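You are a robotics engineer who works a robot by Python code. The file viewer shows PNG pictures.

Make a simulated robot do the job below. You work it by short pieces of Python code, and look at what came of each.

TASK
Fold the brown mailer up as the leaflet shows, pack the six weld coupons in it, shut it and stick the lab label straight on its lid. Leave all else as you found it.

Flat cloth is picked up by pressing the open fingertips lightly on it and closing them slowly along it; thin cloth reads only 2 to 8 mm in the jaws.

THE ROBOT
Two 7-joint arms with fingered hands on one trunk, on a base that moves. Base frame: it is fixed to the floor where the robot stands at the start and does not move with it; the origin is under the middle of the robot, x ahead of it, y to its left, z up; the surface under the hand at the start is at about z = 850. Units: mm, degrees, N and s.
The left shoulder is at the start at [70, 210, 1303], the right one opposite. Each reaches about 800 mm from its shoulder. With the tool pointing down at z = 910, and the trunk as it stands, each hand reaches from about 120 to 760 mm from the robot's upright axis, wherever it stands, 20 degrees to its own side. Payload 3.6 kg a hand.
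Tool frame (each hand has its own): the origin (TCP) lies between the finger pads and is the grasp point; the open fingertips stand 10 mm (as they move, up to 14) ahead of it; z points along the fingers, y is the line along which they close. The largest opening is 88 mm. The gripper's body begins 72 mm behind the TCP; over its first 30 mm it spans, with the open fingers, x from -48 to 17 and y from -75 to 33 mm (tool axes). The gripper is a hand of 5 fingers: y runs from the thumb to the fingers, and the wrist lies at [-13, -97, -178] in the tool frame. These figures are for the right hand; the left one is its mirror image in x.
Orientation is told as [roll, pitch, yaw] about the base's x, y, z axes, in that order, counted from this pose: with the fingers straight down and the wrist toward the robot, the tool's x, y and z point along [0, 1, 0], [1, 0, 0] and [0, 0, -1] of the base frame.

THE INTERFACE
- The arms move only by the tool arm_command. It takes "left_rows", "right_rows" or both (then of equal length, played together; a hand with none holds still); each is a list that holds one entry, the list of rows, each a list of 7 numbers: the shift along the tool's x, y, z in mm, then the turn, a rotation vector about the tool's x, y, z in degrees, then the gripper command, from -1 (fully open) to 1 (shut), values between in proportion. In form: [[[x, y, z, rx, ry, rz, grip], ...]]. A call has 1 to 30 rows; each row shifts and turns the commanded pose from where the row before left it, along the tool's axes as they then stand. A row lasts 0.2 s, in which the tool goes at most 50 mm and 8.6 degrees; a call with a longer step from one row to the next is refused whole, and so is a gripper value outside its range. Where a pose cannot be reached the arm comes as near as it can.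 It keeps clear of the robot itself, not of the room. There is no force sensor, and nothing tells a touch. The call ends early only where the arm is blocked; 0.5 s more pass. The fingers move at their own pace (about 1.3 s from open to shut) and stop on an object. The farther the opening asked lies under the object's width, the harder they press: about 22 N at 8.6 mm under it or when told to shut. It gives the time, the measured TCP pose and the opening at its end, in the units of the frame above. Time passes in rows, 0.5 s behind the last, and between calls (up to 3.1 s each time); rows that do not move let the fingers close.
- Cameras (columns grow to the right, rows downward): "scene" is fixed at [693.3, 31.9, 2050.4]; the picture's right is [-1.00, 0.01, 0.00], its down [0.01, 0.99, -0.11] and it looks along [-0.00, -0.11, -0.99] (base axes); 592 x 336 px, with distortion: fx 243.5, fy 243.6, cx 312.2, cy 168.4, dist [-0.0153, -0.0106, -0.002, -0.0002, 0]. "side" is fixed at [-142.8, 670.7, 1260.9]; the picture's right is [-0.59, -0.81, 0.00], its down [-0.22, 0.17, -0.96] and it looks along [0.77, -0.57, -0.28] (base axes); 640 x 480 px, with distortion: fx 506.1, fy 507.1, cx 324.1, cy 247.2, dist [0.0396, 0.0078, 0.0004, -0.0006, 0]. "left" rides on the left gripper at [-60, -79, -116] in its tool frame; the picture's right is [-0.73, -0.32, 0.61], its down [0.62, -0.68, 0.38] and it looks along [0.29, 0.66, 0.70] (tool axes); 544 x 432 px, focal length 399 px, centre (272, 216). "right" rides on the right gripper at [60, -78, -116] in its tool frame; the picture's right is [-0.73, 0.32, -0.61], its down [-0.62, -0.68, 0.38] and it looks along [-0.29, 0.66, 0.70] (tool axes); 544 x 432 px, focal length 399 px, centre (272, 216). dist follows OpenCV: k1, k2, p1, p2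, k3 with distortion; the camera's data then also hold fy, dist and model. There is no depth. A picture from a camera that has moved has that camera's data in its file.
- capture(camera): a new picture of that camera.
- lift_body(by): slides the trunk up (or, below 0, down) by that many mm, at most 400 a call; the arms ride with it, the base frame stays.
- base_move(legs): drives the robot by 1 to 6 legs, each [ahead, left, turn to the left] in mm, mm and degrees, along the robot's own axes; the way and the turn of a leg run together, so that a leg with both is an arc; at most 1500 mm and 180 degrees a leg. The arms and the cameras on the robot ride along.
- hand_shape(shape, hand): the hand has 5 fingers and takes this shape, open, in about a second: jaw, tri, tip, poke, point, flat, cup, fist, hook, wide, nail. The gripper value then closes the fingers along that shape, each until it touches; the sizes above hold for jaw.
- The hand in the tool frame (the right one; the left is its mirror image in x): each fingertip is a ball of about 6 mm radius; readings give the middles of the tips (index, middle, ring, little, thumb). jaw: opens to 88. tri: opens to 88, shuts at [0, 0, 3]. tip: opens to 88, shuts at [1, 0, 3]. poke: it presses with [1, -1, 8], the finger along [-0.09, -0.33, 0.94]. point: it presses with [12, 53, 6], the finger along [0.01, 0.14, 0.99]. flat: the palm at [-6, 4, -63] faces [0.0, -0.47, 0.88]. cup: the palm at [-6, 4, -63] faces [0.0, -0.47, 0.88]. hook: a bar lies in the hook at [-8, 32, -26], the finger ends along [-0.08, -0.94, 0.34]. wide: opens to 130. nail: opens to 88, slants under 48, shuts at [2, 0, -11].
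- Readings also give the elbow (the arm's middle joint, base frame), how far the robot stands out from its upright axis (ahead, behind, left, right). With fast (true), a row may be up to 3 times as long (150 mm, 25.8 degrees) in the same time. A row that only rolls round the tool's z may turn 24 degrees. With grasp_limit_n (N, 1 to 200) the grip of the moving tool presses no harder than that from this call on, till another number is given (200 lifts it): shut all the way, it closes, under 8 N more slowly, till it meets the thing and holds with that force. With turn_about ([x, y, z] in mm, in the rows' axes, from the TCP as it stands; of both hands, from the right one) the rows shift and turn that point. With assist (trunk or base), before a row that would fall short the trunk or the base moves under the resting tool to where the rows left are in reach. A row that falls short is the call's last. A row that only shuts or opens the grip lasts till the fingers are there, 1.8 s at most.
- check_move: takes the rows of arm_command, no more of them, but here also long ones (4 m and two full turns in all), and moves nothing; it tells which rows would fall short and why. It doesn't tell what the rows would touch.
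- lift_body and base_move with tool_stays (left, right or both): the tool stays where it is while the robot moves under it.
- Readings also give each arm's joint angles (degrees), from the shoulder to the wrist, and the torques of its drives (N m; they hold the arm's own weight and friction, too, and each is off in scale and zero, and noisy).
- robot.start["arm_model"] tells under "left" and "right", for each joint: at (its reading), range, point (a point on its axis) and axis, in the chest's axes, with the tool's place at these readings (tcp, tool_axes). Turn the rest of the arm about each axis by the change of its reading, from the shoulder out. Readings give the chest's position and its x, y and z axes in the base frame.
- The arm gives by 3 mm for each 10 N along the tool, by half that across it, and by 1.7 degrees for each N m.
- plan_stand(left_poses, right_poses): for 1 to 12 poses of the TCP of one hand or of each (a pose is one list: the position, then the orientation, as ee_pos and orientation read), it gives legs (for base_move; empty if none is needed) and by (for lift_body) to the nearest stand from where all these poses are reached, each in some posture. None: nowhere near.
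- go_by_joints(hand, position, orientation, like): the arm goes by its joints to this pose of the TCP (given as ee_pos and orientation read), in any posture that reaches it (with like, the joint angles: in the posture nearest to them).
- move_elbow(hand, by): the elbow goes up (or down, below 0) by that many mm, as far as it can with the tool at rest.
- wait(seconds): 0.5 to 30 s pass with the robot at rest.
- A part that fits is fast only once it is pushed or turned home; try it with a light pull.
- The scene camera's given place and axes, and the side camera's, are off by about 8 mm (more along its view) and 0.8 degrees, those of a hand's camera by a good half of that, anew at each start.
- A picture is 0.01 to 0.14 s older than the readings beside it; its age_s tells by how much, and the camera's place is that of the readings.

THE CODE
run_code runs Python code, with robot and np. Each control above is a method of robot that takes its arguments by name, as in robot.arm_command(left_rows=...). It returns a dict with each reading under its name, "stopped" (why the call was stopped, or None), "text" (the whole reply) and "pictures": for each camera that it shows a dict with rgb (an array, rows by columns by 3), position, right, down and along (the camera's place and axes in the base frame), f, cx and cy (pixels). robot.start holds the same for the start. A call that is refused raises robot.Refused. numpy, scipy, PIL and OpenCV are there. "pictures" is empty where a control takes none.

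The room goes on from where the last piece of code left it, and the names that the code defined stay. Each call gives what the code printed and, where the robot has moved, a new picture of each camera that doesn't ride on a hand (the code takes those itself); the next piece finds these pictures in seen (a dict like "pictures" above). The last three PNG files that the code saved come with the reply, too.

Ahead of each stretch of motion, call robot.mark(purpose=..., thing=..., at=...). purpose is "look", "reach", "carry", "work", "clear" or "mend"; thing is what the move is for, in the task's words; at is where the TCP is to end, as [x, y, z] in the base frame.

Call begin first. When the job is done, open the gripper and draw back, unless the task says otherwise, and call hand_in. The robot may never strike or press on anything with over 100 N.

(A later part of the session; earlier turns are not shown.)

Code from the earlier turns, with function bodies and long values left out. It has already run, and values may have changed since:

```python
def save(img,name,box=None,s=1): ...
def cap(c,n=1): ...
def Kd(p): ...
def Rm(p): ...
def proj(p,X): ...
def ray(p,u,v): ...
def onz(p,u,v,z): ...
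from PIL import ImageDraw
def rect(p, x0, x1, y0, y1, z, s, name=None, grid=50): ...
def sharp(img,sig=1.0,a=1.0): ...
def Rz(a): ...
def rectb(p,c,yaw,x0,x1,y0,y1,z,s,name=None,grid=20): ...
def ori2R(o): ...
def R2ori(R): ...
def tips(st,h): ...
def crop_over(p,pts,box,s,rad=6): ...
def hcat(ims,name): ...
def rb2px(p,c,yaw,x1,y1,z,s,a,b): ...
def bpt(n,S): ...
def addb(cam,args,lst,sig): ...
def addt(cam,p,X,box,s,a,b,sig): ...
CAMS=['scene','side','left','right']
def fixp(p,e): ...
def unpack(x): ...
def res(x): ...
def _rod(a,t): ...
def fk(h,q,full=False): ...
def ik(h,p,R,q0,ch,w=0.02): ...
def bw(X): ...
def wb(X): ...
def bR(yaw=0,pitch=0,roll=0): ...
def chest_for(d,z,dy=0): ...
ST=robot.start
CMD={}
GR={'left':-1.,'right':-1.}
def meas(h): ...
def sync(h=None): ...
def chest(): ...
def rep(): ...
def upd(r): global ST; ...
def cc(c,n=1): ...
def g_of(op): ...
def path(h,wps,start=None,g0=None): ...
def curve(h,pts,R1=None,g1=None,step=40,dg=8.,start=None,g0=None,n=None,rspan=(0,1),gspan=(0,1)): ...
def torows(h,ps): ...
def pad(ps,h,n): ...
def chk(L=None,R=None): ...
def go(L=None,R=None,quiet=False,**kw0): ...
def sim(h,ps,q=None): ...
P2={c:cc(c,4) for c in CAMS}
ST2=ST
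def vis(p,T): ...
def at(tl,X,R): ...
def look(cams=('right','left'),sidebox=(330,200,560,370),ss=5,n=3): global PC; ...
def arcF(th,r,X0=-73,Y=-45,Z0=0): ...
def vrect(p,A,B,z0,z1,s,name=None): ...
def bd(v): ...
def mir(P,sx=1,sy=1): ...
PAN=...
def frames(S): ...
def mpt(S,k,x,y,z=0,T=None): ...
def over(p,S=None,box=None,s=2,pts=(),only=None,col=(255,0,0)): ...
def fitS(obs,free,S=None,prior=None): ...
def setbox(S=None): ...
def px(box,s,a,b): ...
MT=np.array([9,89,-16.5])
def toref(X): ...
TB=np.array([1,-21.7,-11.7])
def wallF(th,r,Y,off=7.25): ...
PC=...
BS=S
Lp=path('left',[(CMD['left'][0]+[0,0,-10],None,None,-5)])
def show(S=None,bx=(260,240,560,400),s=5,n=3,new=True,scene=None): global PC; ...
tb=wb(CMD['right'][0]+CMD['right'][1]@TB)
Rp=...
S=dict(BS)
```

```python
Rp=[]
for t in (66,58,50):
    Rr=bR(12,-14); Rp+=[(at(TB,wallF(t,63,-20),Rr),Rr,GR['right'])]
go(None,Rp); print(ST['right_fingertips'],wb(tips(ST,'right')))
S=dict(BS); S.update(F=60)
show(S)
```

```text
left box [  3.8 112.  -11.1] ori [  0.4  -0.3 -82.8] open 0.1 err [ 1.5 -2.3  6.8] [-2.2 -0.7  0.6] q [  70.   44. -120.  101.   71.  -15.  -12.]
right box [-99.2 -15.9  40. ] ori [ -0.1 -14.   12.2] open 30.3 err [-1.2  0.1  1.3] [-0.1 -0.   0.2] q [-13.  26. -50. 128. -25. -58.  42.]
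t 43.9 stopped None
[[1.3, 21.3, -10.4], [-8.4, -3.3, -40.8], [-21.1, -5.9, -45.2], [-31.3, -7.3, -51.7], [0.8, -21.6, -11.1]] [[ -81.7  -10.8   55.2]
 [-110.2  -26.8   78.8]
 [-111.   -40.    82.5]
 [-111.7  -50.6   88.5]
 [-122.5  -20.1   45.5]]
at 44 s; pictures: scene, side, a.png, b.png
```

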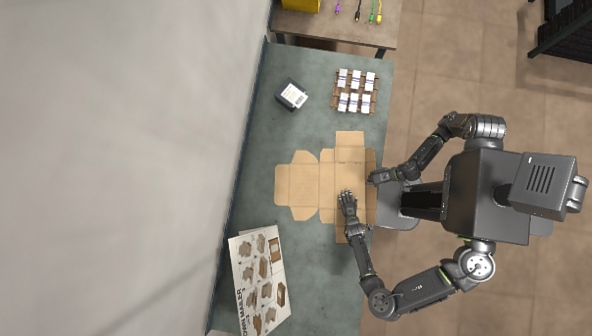

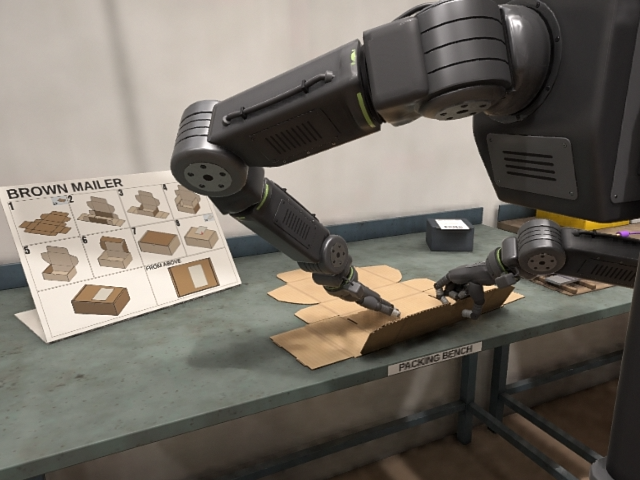

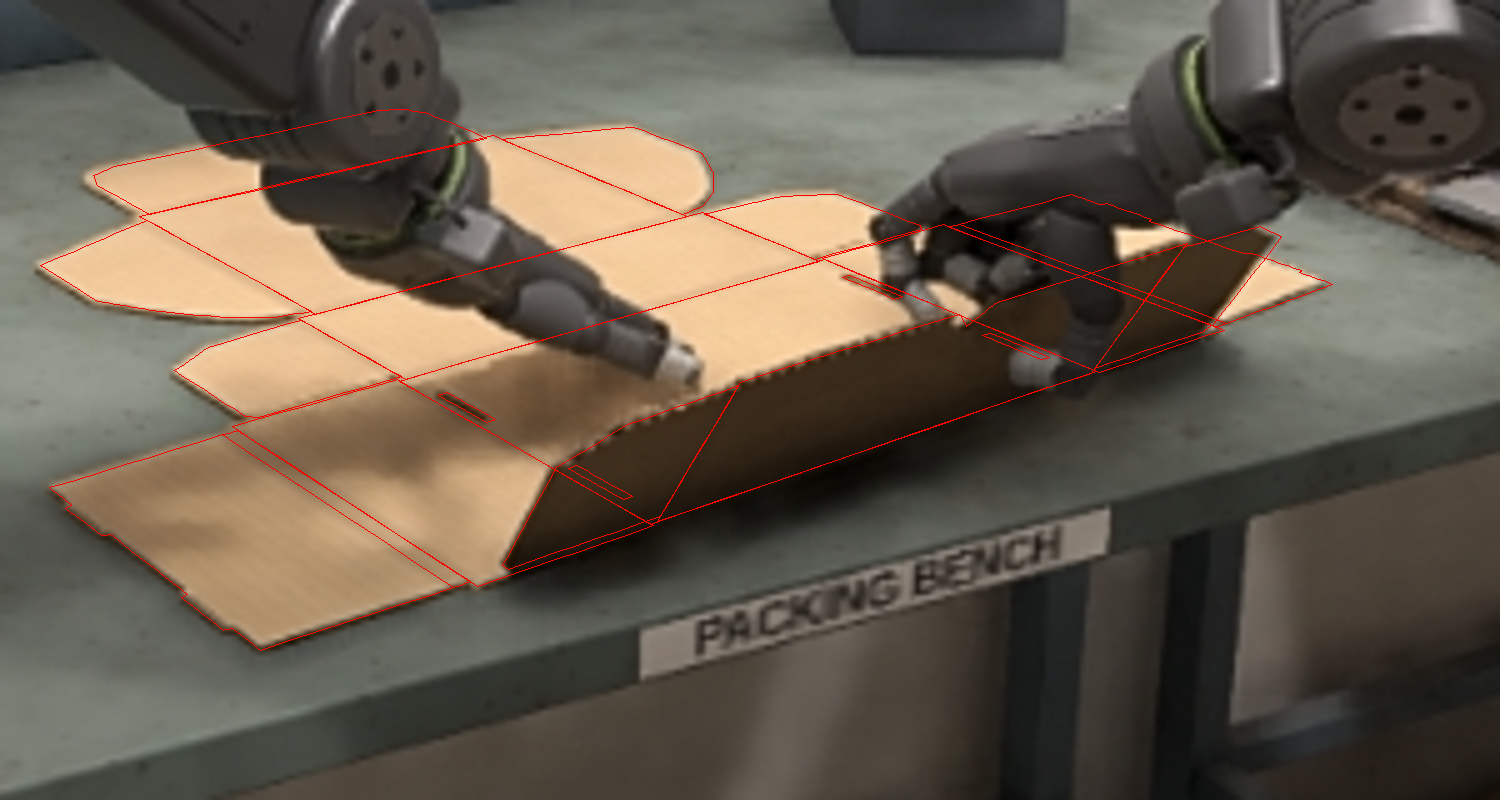

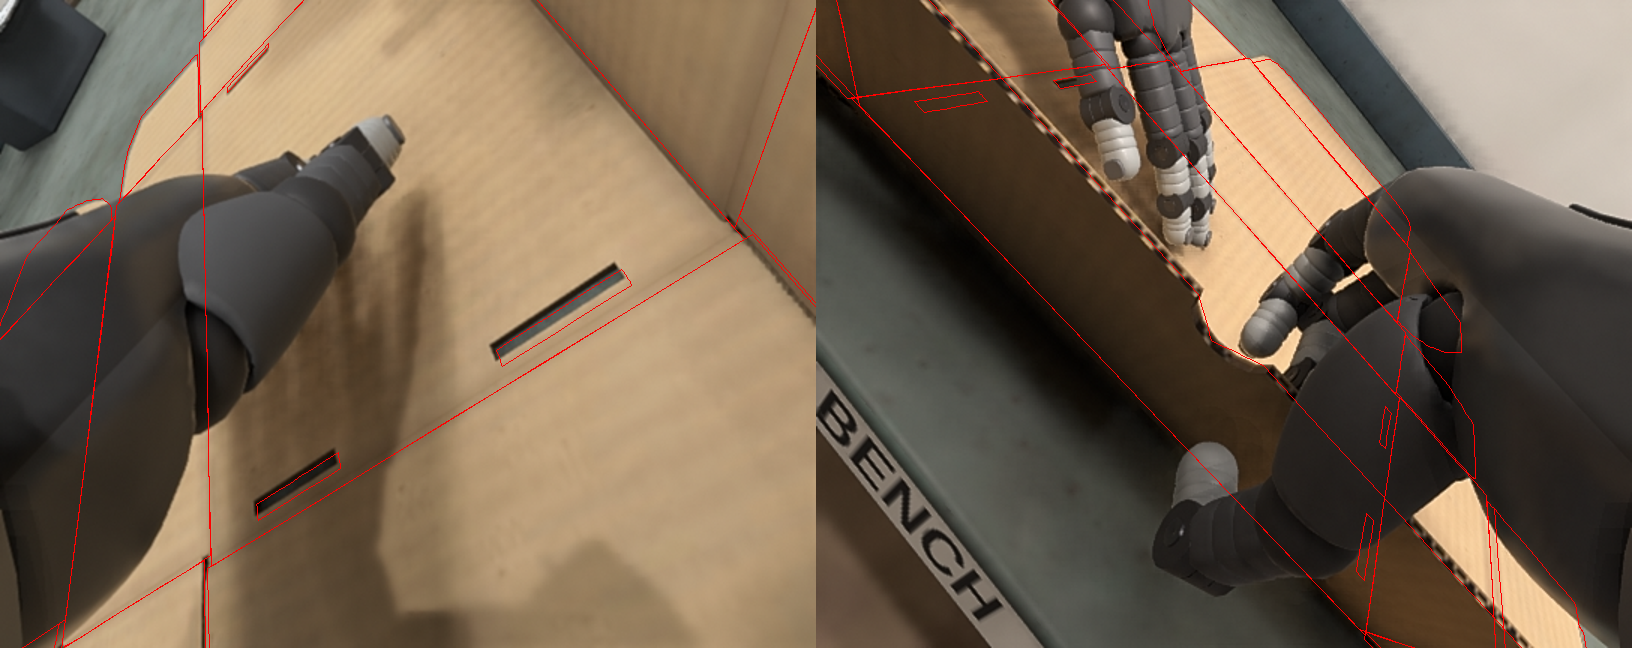

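```python
BS.update(F=61)
from matplotlib.path import Path as MPath
```

```text
Traceback (most recent call last):
  File "code34", line 3, in <module>
    from matplotlib.path import Path as MPath
ModuleNotFoundError: No module named 'matplotlib'
at 44 s; pictures: none, as the robot has not moved
```

```python
BS.update(F=61)
MCP=np.array([[9,22,-57],[-8,25,-56],[-24,23,-57],[-37,17,-60],[6,-33,-82.]]); FL=[69,74,71,55,93]
SHP={'jaw':[[5,49,2],[-9,50,3],[-23,50,0],[-36,48,-16],[0,-50,1]],'shut':[[5,6,3],[-9,6,3],[-23,6,0],[-36,8,-10],[0,-7,3]],
 'flat':[[10,80.8,-21.5],[-8,89.4,-17.5],[-27.4,82.4,-20.1],[-46.5,61.5,-28.2],[34,48.5,-40.2]],
 'nail':[[1.3,21.3,-11],[-8.4,-3.3,-40.8],[-21.1,-5.9,-45.2],[-30,-7.3,-51.7],[0.8,-21.6,-11.1]]}
def jawt(op): t=op/88.; return np.array(SHP['shut'])*(1-t)+np.array(SHP['jaw'])*t
def handpts(h,tp):
    tp=np.array(SHP[tp] if isinstance(tp,str) else tp,float); out=[]; lab=[]
    def caps(a,b,r0,r1,l):
        n=int(np.linalg.norm(np.subtract(b,a))/5)+2
        for t in np.linspace(0,1,n): out.append([*(np.array(a)*(1-t)+np.array(b)*t),r0+(r1-r0)*t]); lab.append(l)
    for i in range(5):
        a=MCP[i]; d=tp[i]-a; D=np.linalg.norm(d); u=d/D
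        n=np.cross([1,0,0],u)*(1 if i==4 else -1); n/=np.linalg.norm(n)
        fr=np.array([.47,.29,.24] if i<4 else [.45,.37,.18])*max(FL[i],D); k=np.array([0,1,1.8] if i<4 else [0,.4,1.6])
        for b in np.linspace(0,1.8,90):
            e=np.cumsum(fr[:,None]*np.c_[np.cos(k*b),-np.sin(k*b)],0)
            if np.linalg.norm(e[-1])<=D+1e-6: break
        an=-np.arctan2(e[-1,1],e[-1,0]); e=e@np.array([[np.cos(an),np.sin(an)],[-np.sin(an),np.cos(an)]])
        J=[a]+[a+u*x+n*y for x,y in e[:2]]+[tp[i]]; rs=[9,8,7,6] if i<4 else [14,10,8,6]
        for j in range(3): caps(J[j],J[j+1],rs[j],rs[j+1],['index','middle','ring','little','thumb'][i]+str(j))
        if i<4: caps(a+[0,-4,-4],[-13+(a[0]+13)*.7,-38,-97],11,17,'palm')
    caps([-13,-55,-122],[-13,-97,-178],33,38,'wrist'); caps([15,-70,-135],[66,-88,-128],8,8,'cam'); caps([64,-86,-124],[67,-91,-130],17,17,'cam')
    o=np.array(out)
    if h=='left': o[:,0]*=-1
    return o,np.array(lab)
def curtips(h):
    t=np.array(ST[h+'_fingertips'],float)
    if h=='left': t[:,0]*=-1
    return t
def pdist(Q,poly):
    A=np.array(poly,float); B=np.roll(A,-1,0); q=Q[:,None,:2]; e=B-A
    t=np.clip(((q-A)*e).sum(-1)/(e*e).sum(-1),0,1); d=np.linalg.norm(q-A-t[...,None]*e,axis=-1).min(1)
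    c=((A[:,1]>q[...,1])!=(B[:,1]>q[...,1]))&(q[...,0]<e[:,0]*(q[...,1]-A[:,1])/(e[:,1]+1e-12)+A[:,0])
    d[c.sum(1)%2==1]=0; return np.hypot(d,Q[:,2])
def clear(h,pose,tp,S,thr=12,other=None):
    o,lab=handpts(h,tp); W=o[:,:3]@pose[1].T+pose[0]; T=frames(S); res=[]
    def add(k,d):
        grp={}
        for i in np.where(d<thr)[0]: grp[lab[i]]=min(grp.get(lab[i],99),d[i])
        if grp: res.append(k+':'+','.join('%s %.0f'%kv for kv in sorted(grp.items(),key=lambda kv:kv[1])[:3]))
    for k,v in PAN.items():
        R,t=T[k]; add(k,pdist((W-t)@R,v[3])-o[:,3]-1.25)
    add('table',W[:,2]-o[:,3]-850.5)
    if other:
        o2,_=handpts('left' if h=='right' else 'right',other[1]); W2=o2[:,:3]@other[0][1].T+other[0][0]
        add('hand',(np.linalg.norm(W[:,None]-W2[None],axis=-1)-o2[None,:,3]).min(1)-o[:,3])
    return ' | '.join(res)
def drawhand(im,p,box,s,h,pose,tp,col=(0,255,255)):
    o,_=handpts(h,tp); W=o[:,:3]@pose[1].T+pose[0]; d=ImageDraw.Draw(im); uv=(proj(p,W)+.5-box[:2])*s; z=(W-p['position'])@p['along']
    for (a,b),zz,r in list(zip(uv,z,o[:,3]))[::2]:
        if zz>40: r=r*p['f']/zz*s; d.ellipse([a-r,b-r,a+r,b+r],outline=col)
    return im
bx=(280,220,580,380); im=crop_over(PC['side'],[],bx,5)
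for h in ('left','right'): drawhand(im,PC['side'],bx,5,h,meas(h),curtips(h))
im.save('a.png')
bx=(330,200,560,370); im=crop_over(P2['side'],[],bx,6); STs=ST; ST=ST2
for h in ('left','right'): drawhand(im,P2['side'],bx,6,h,meas(h),curtips(h))
ST=STs; im.save('b.png')
```

```text
at 44 s; pictures: a.png, b.png
```

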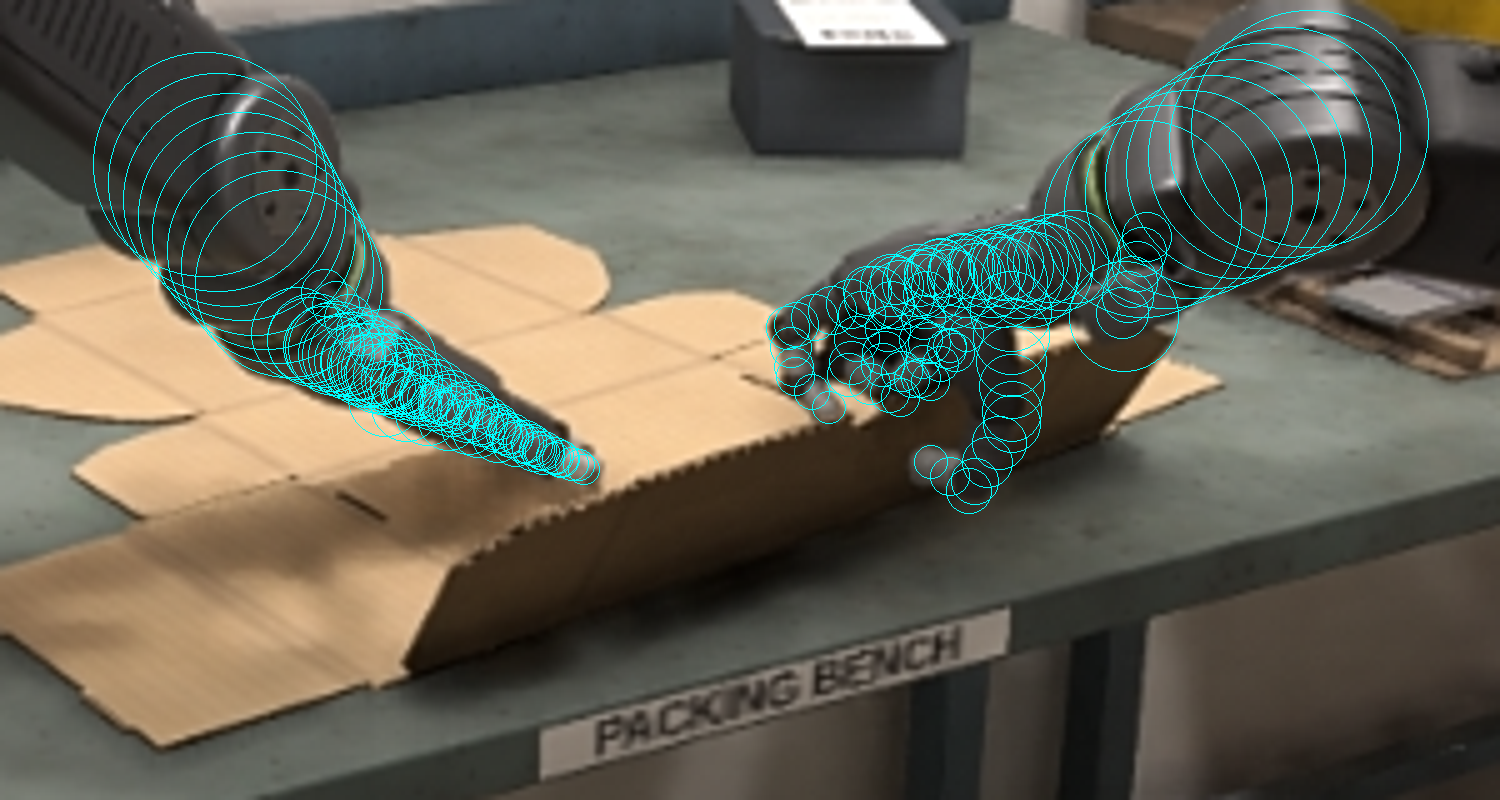

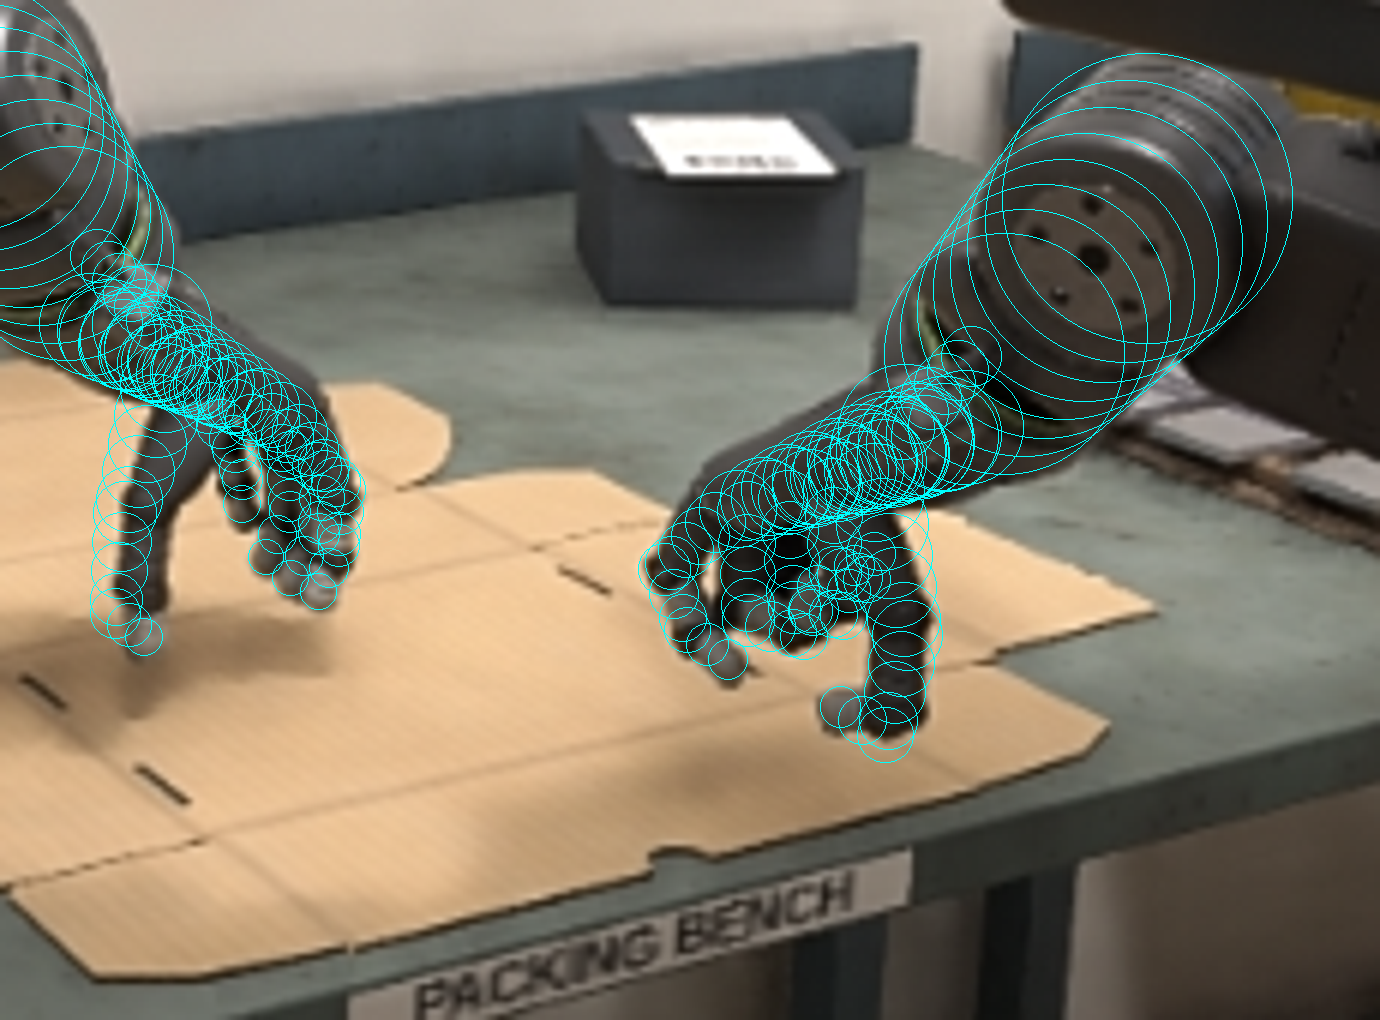

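```python
MCP=np.array([[9,22,-63],[-8,25,-63],[-24,23,-63],[-37,17,-65],[5,-25,-77.]]); FL=[73,78,75,59,84]
def handpts(h,tp):
    tp=np.array(SHP[tp] if isinstance(tp,str) else tp,float); out=[]; lab=[]
    def caps(a,b,r0,r1,l):
        n=int(np.linalg.norm(np.subtract(b,a))/5)+2
        for t in np.linspace(0,1,n): out.append([*(np.array(a)*(1-t)+np.array(b)*t),r0+(r1-r0)*t]); lab.append(l)
    for i in range(5):
        a=MCP[i]; d=tp[i]-a; D=np.linalg.norm(d); u=d/D
        n=np.cross([1,0,0],u)*(1 if i==4 else -1); n/=np.linalg.norm(n)
        fr=np.array([.47,.29,.24] if i<4 else [.45,.36,.19])*max(FL[i],D); k=np.array([0,1,1.8] if i<4 else [0,.4,1.6])
        for b in np.linspace(0,1.8,90):
            e=np.cumsum(fr[:,None]*np.c_[np.cos(k*b),-np.sin(k*b)],0)
            if np.linalg.norm(e[-1])<=D+1e-6: break
        an=-np.arctan2(e[-1,1],e[-1,0]); e=e@np.array([[np.cos(an),np.sin(an)],[-np.sin(an),np.cos(an)]])
        J=[a]+[a+u*x+n*y for x,y in e[:2]]+[tp[i]]; rs=[9,8,7,6] if i<4 else [14,10,8,6]
        for j in range(3): caps(J[j],J[j+1],rs[j],rs[j+1],['index','middle','ring','little','thumb'][i]+str(j))
        if i<4: caps(a+[0,-4,-4],[-13+(a[0]+13)*.7,-36,-101],12,19,'palm')
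    caps([-13,-52,-118],[-13,-97,-178],33,40,'wrist'); caps([15,-70,-135],[66,-88,-128],8,8,'cam'); caps([64,-86,-124],[67,-91,-130],16,16,'cam')
    o=np.array(out)
    if h=='left': o[:,0]*=-1
    return o,np.array(lab)
NP=np.array([2,0,-11.])
Rr=bR(4,-27); g0=at(NP,wallF(61,62,-21,0),Rr)
Rp=path('right',[(g0,Rr,None,-3),(None,None,1.,-3)])
Rl=bR(-68,-8); l0=at(MT,[205,222,10],Rl)
Lp=curve('left',[CMD['left'][0]+[0,0,55],l0+[0,0,60],l0],Rl,step=35,rspan=(.15,1))
Rr2=bR(4,-15); g1=g0+bd([22,0,108])
Rp2=path('right',[(g1,Rr2,None,14)],start=Rp[-1][:2],g0=1.)
chk(Lp,pad(Rp,'right',len(Lp))+Rp2)
S=dict(BS); S.update(ry=17,z=77,B=6,lid=4,tuck=2,x=BS['x']+3,F=61)
print(wb(mpt(S,'tuck',372,0)),wb(mpt(S,'F',-137.5,-21)),wb(g1+Rr2@NP),wb(mpt(S,'wL',219,175)),wb(mpt(S,'eBL',135,187)))
print(clear('left',(l0,Rl),'flat',S,25))
l1=at(MT,[215,150,9],Rl); print(clear('left',(l1,Rl),'flat',S,25))
```

```text
16 rows: every row is in reach
left fingertips at the last pose, as now bent (base frame): [[707.0, 187.0, 864.0], [727.0, 185.0, 861.0], [742.0, 199.0, 864.0], [753.0, 222.0, 873.0], [672.0, 212.0, 879.0]]
right fingertips at the last pose, as now bent (base frame): [[452.0, -46.0, 1019.0], [421.0, -56.0, 1042.0], [417.0, -69.0, 1047.0], [415.0, -79.0, 1053.0], [410.0, -48.0, 1009.0]]
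[368.9  -0.4  17.2] [-82.1 -21.4 161. ] [-81.4 -20.9 164.3] [216.8 174.6  33.3] [133.6 186.6  44.8]
table:middle2 5,ring2 7,index2 8
eBL:thumb2 15,thumb1 17 | wL:ring1 -2,ring2 -1,middle1 4 | iL:cam 22 | table:middle2 4,ring2 6,index2 7
at 44 s; pictures: scene, side
```

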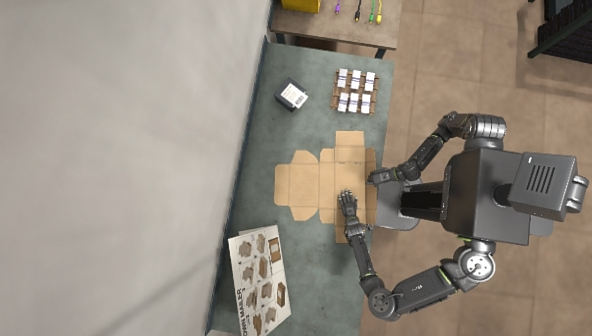

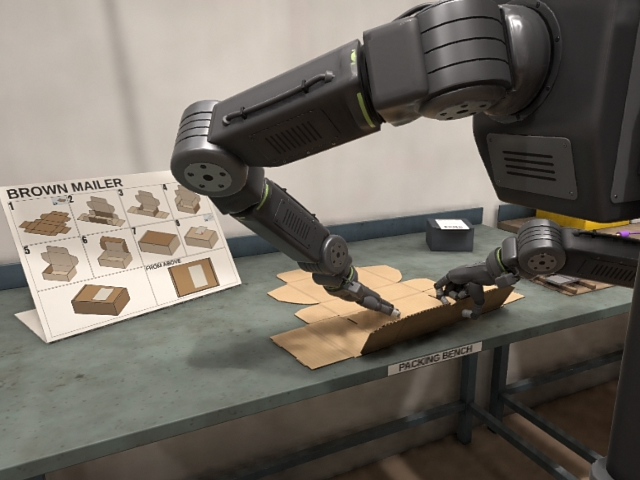

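```python
robot.mark(purpose='reach',thing='front wall and lid wing of the mailer',at=list(g0))
go(Lp,Rp,grasp_limit_n=10); print(ST['right_fingertips'])
g1=g0+bd([26,0,125]); Rp2=path('right',[(g1,Rr2,None,16)])
if ST['right_opening']<6:
    robot.mark(purpose='work',thing='brown mailer, tilted to get under the lid',at=list(g1))
    go(None,Rp2)
S=dict(BS); S.update(ry=21,z=88,B=6,lid=5,tuck=2,x=BS['x']+6,F=61)
show(S,(240,190,560,400),4.5)
```

```text
left box [165.5 297.4 -18.7] ori [ -0.1  -8.1 -68. ] open 0.1 err [ 1.  -0.8  0. ] [-0.1  0.1  0. ] q [ 51.  49. -84.  53. 142. -42. -96.]
right box [-99.6 -22.6  47. ] ori [ -0.  -26.8   4.2] open 0.0 err [0.8 0.  1.3] [-0.   0.2  0.2] q [-24.  23. -46. 125. -52. -46.  58.]
t 46.8 stopped None
[[3.8, 0.2, -11.9], [-7.3, -2.1, -45.0], [-21.7, -5.7, -51.7], [-29.5, -6.3, -56.8], [2.5, -10.4, -11.8]]
left box [165.5 298.6 -18.9] ori [ -0.1  -8.1 -68. ] open 0.1 err [ 1.   0.4 -0.2] [-0.1  0.1  0. ] q [ 51.  49. -84.  54. 142. -42. -95.]
right box [-75.5 -20.8 161.1] ori [  0. -16.   4.] open 0.0 err [-1.1  1.9 -9.6] [ 0.1 -1.   0. ] q [-13.   9. -43. 144. -26. -80.  23.]
t 49.2 stopped None
at 49 s; pictures: scene, side, a.png, b.png
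```

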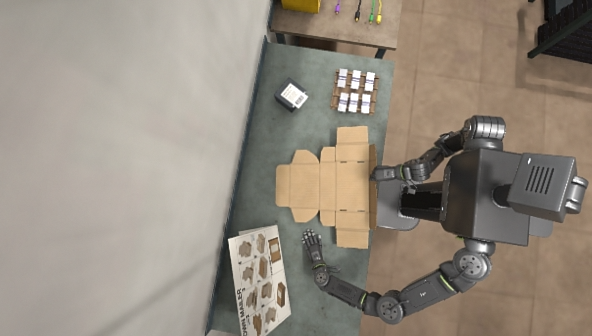

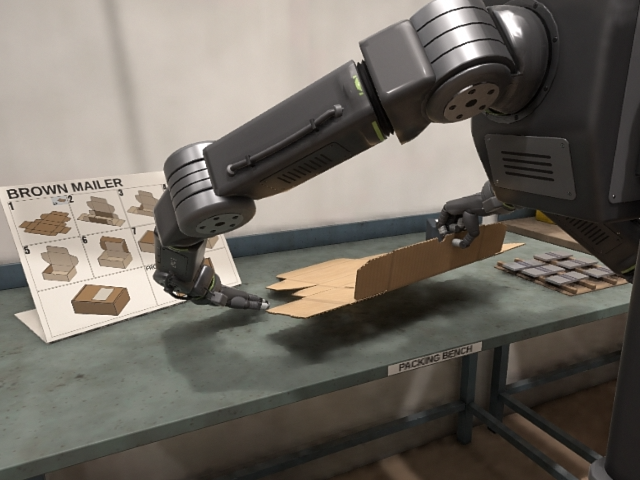

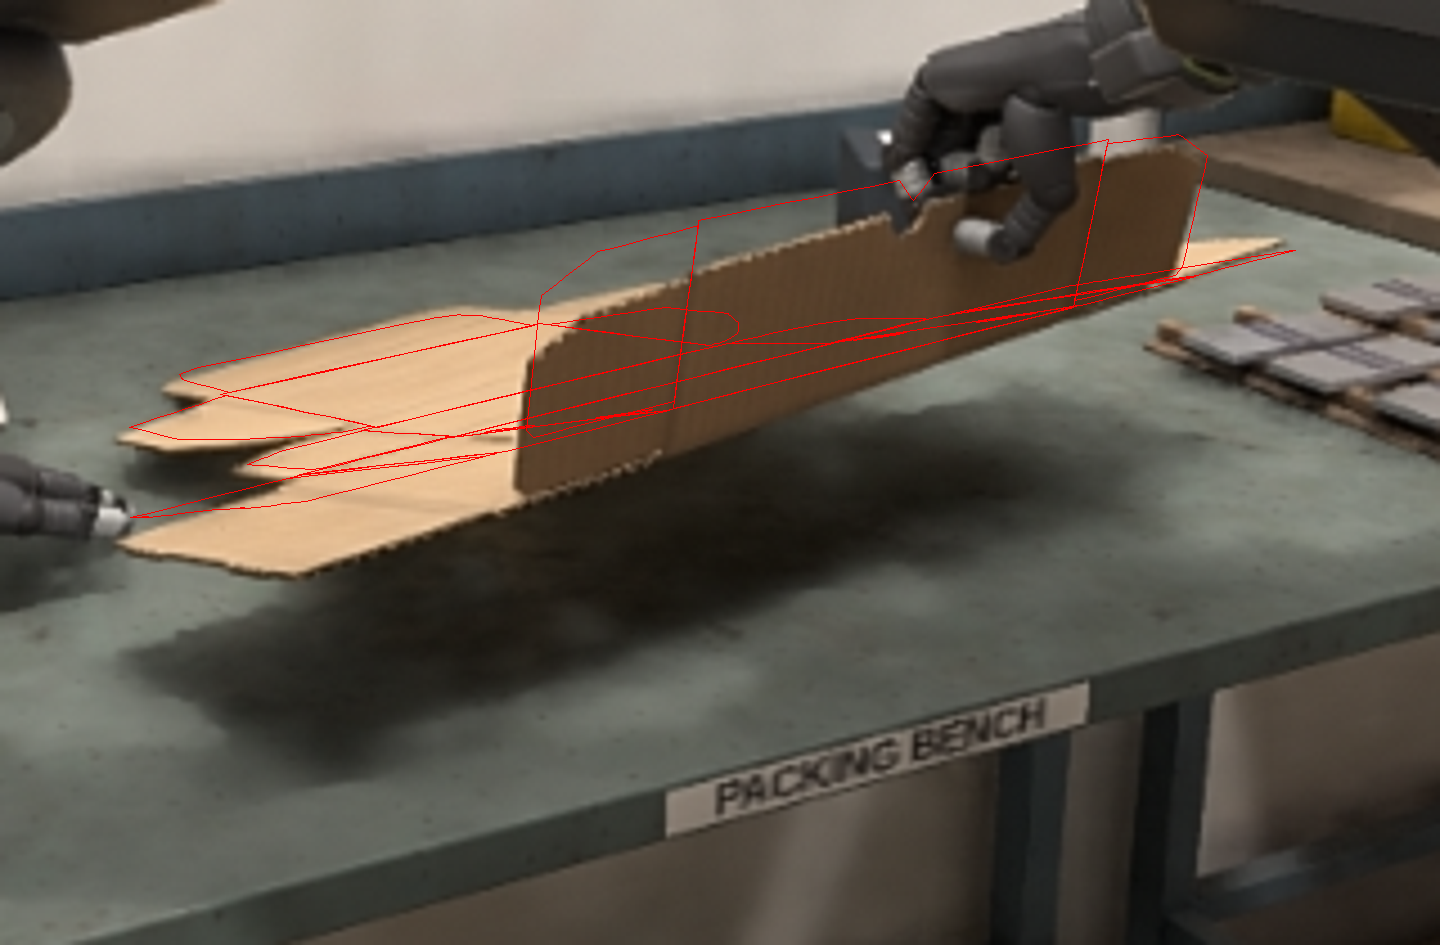

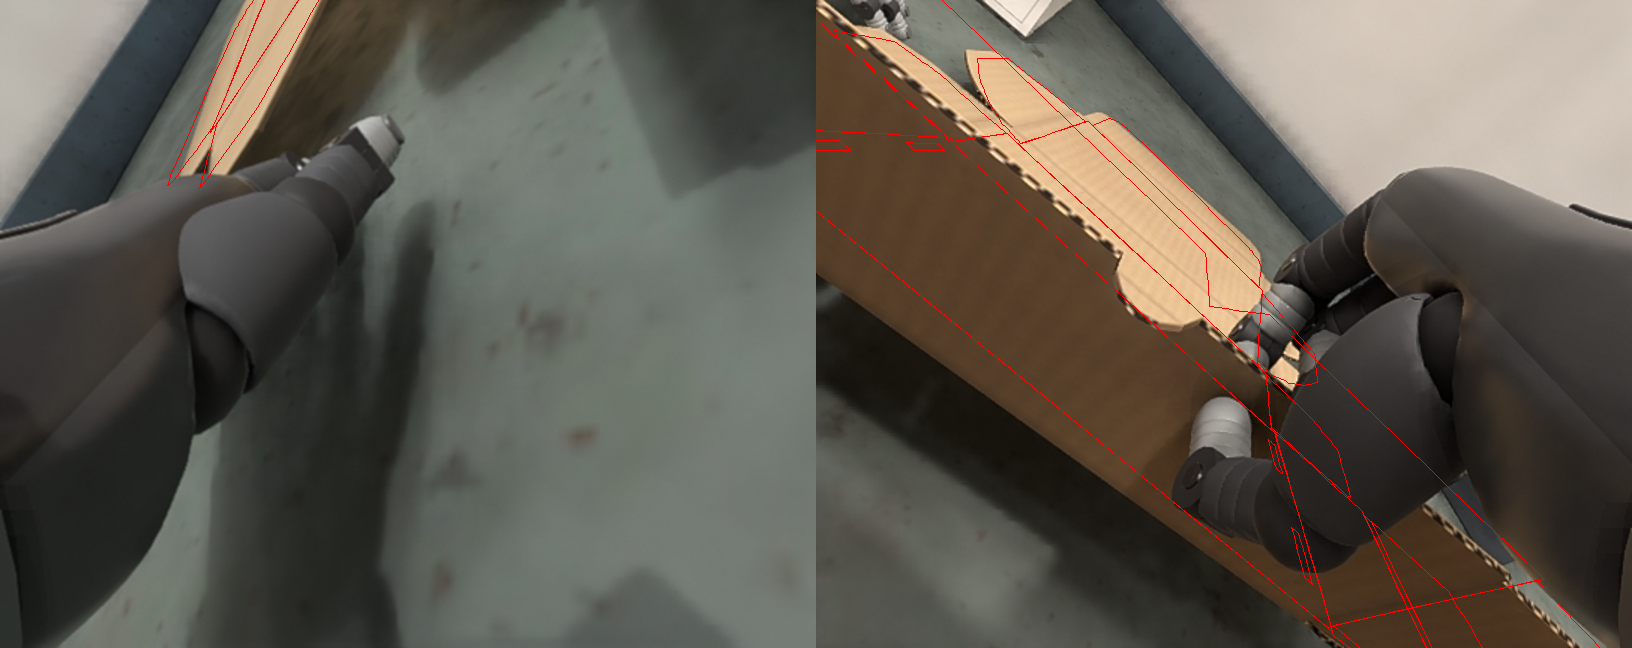

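```python
bx=(240,190); p=PC['side']; pl=PC['left']; pr=PC['right']
def ob(p,bx,s,lst): return [(p,k,q,px(bx,s,a,b)) for k,q,a,b in lst]
def obR(lst): return [(PC['right'],k,q,px((0,0),1.5,a-816,b)) for k,q,a,b in lst]
def obL(lst): return [(PC['left'],k,q,px((0,0),1.5,a,b)) for k,q,a,b in lst]
obs=ob(p,bx,4.5,[('wL',(271.5,175.3),116,439),('wL',(219,175.3),165,448),('eBL',(135.7,186.7),233,469),('iL',(70.6,278.5),118,544),('iL',(-70.6,278.5),297,575),('eFL',(-82,186.7),516,490),('eFL',(-135.7,186.7),528,362),('F',(-153,115),693,271),('F',(-153,10),888,214),('eFR',(-135.7,-186.7),1200,160),('iR',(-70.6,-278.5),1287,240),('tuck',(352,101),163,389)]) 
obs=[(a,k,(*q,0),uv) for a,k,q,uv in obs+obR([('F',(-153,10),1117,254),('F',(-153,-10),1202,321),('wL',(271.5,175.3),965,51)])]
S=fitS(obs,['x','y','yaw','z','ry','rx','F','B','lid'],S); SL=S
for k,q in [('tuck',(372,80)),('tuck',(372,-80)),('wL',(271.5,175)),('wL',(219,175)),('wL',(193,159)),('wL',(230,150)),('eBL',(135,187)),('iL',(70,278)),('F',(-137.5,-21))]: print(k,q,wb(mpt(S,k,*q)))
show(S,(240,190,560,400),4.5,new=False,scene=(255,120,400,260))
for X,Y in [(215,165),(225,155),(225,148),(235,150)]:
    l1=at(MT,[X,Y,8.5],Rl); print(X,Y,clear('left',(l1,Rl),'flat',S,20))
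```

```text
{'x': np.float64(-23.0), 'y': np.float64(-9.3), 'yaw': np.float64(8.4), 'z': np.float64(88.1), 'ry': np.float64(14.7), 'rx': np.float64(-2.9), 'F': np.float64(64.5), 'B': np.float64(1.8), 'lid': np.float64(0.4)} res [-0.6  0.5 -0.2  0.3 -0.3  0.4 -0.5  0.   1.   0.1  1.2 -0.2  1.6 -0.8  0.  -0.1  1.3 -0.2  0.2 -0.1 -0.3  0.2  0.6  0.6  0.7  0.7 -6.5 -2.9 17.1 -0.2]
tuck (372, 80) [363.1  92.2   3.7]
tuck (372, -80) [366.1 -67.6  11.6]
wL (271.5, 175) [262.8 186.2  18.4]
wL (219, 175) [211.5 185.8  29.8]
wL (193, 159) [186.5 169.6  36.3]
wL (230, 150) [222.7 160.9  28.7]
eBL (135, 187) [129.3 197.1  47.6]
iL (70, 278) [ 64.3 287.5  57.9]
F (-137.5, -21) [-82.3  -9.1 170.5]
215 165 wL:ring1 -4,ring2 -4,middle1 1 | table:middle2 4,ring2 5,index2 6
225 155 wL:ring1 -7,ring2 -7,middle0 -6 | table:middle2 4,ring2 5,index2 6
225 148 wL:middle0 -8,index1 -8,middle1 -8 | table:middle2 4,ring2 5,index2 6
235 150 wL:middle0 -9,middle1 -9,index1 -8 | table:middle2 4,ring2 5,index2 6
at 49 s; pictures: a.png, b.png, c.png
```

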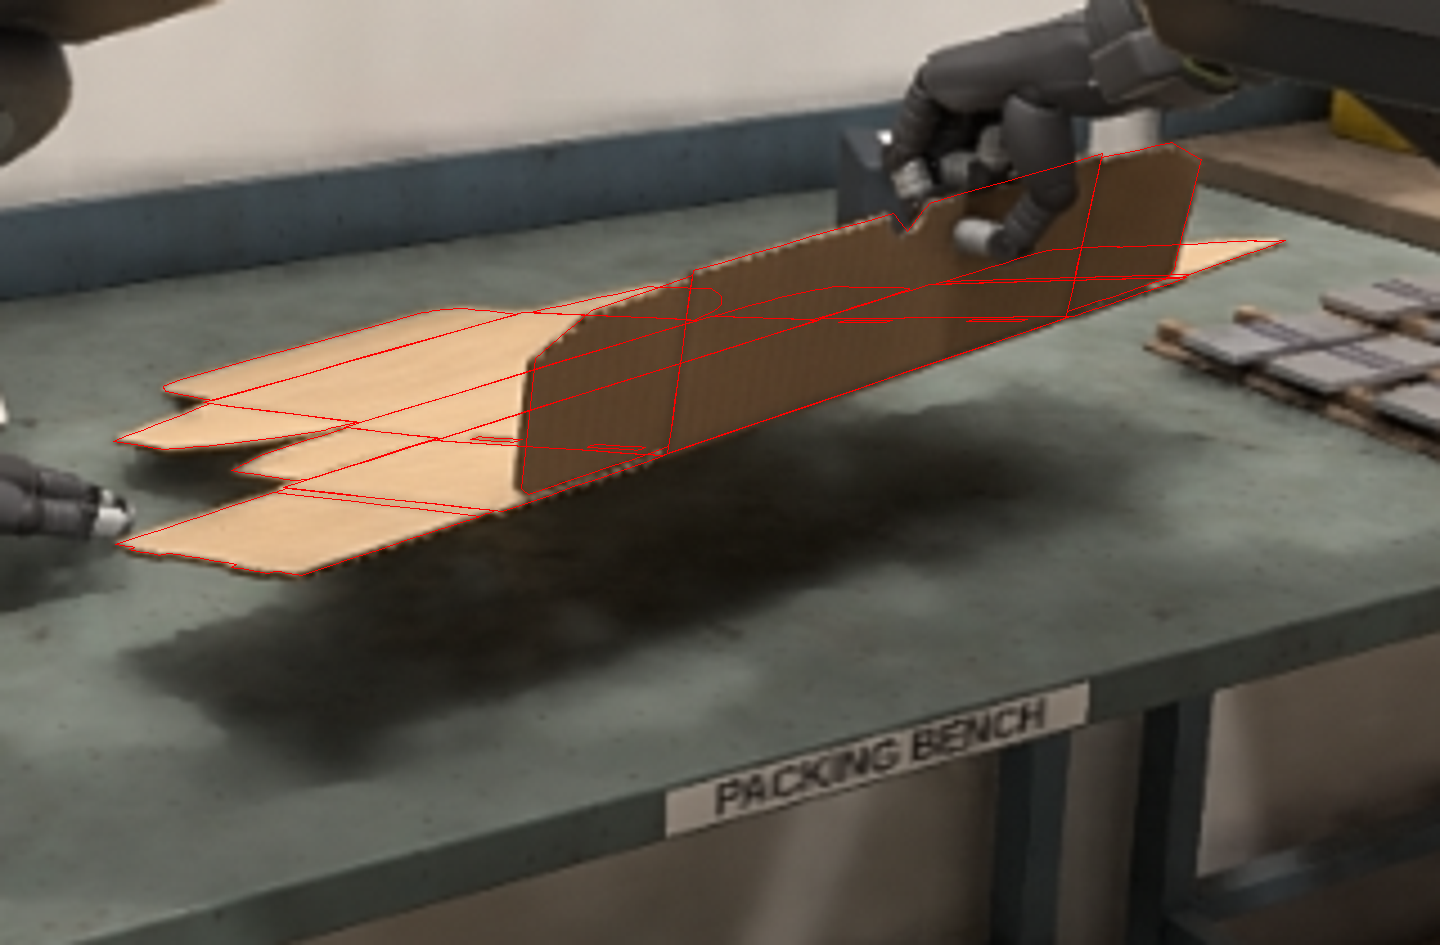

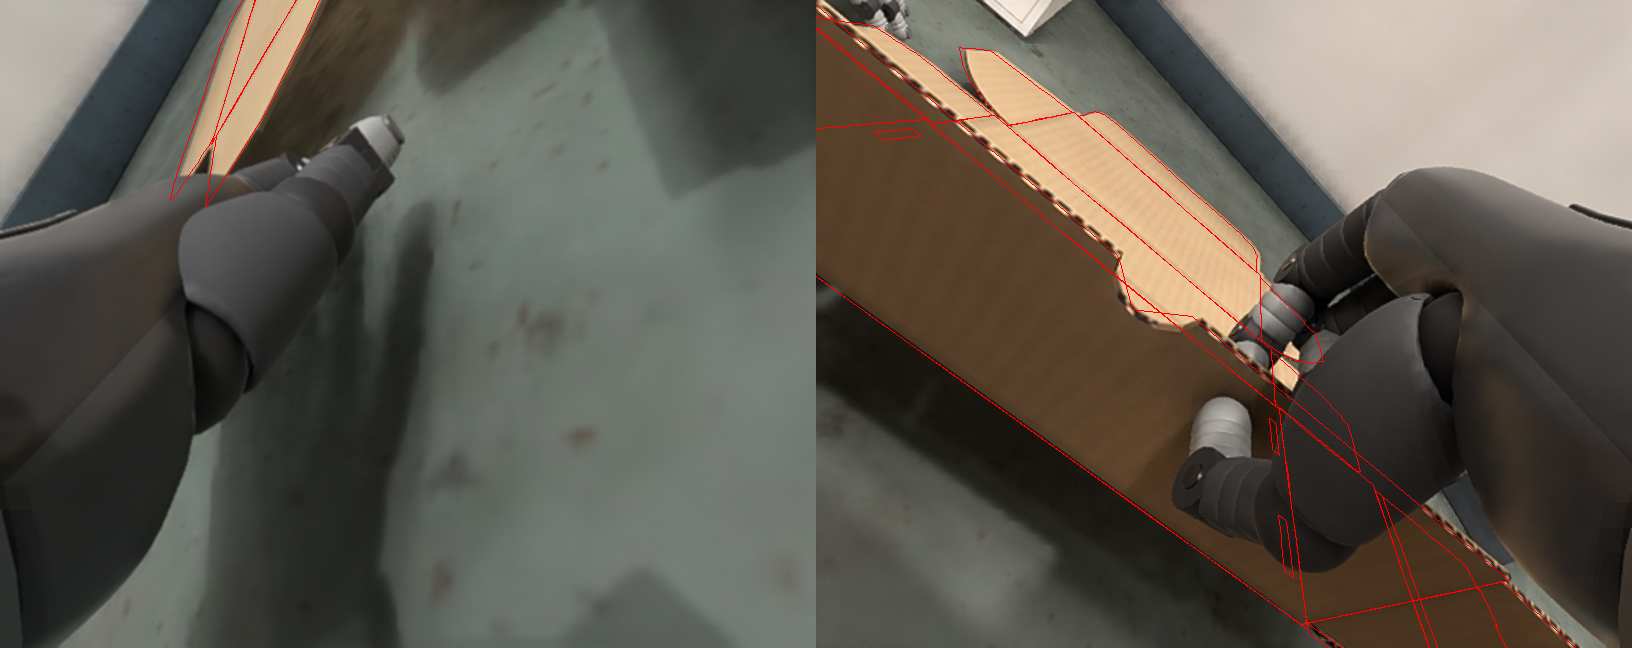

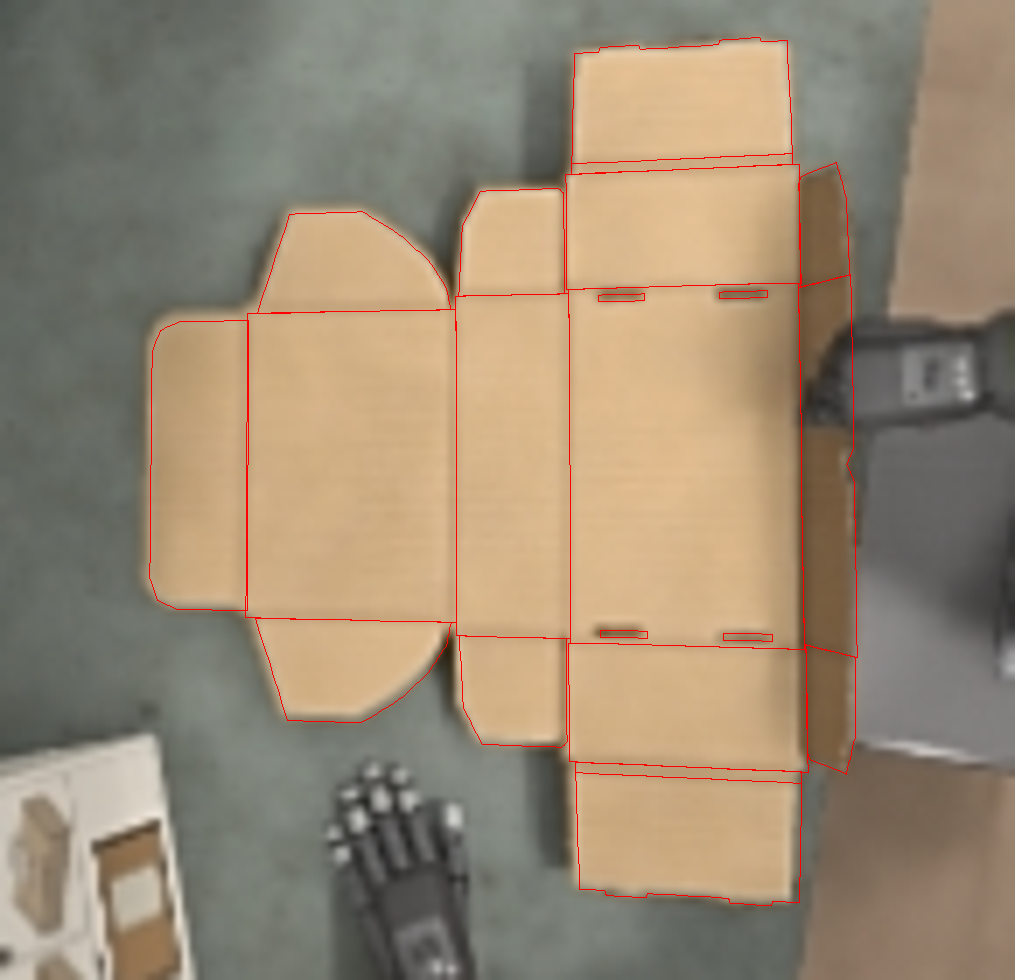

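```python
sync('right')
Lp=path('left',[(at(MT,[200,185,8.5],Rl),None,None,20),(at(MT,[206,154,8.5],Rl),None,None,12),(at(MT,[206,154,19],Rl),None,None,6)])
print(clear('left',Lp[-3][:2],'flat',SL,20))
robot.mark(purpose='reach',thing='lid wing of the mailer',at=list(Lp[-1][0]))
go(Lp,None)
g2=at(NP,[-120,-23,52],Rr)
Rp=curve('right',[g2+bd([8,0,60]),g2],Rr,step=16)
r=chk(None,Rp)
robot.mark(purpose='carry',thing='brown mailer, front set down',at=list(g2))
go(None,Rp)
S=dict(BS); S.update(ry=-7,z=9,x=BS['x']-14,y=-12,F=61)
show(S,(240,220,560,400),4.5,scene=(255,120,400,260))
```

```text
eBL:thumb1 13,thumb2 13 | wL:ring1 -8,ring2 -3,middle1 1 | iL:cam 18 | table:middle2 4,ring2 5,index2 6
left box [164.9 231.1  -9.4] ori [ -0.1  -8.  -67.9] open 0.1 err [-0.6  0.9  0.3] [-0.   0.1  0.1] q [ 54.  47. -88.  63. 134. -33. -83.]
right box [-75.4 -20.9 161.4] ori [  0.1 -15.9   4. ] open 0.0 err [ 0.1 -0.1  0.3] [0.1 0.1 0. ] q [-13.   9. -43. 144. -26. -80.  23.]
t 51.0 stopped None
8 rows: every row is in reach
right fingertips at the last pose, as now bent (base frame): [[394.0, -46.0, 903.0], [374.0, -57.0, 936.0], [369.0, -71.0, 940.0], [368.0, -81.0, 944.0], [384.0, -47.0, 899.0]]
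left box [164.8 230.1 -10.3] ori [ -0.1  -7.9 -68.1] open 0.1 err [-0.7 -0.1 -0.6] [ 0.1  0.1 -0.1] q [ 54.  47. -88.  63. 134. -34. -83.]
right box [-115.9  -25.2   44.6] ori [ -0.4 -26.9   4.1] open 0.0 err [-1.  -0.5  2.4] [-0.4  0.1 -0. ] q [-33.  18. -40. 126. -54. -39.  53.]
t 53.2 stopped None
at 53 s; pictures: scene, side, a.png, b.png, c.png
```

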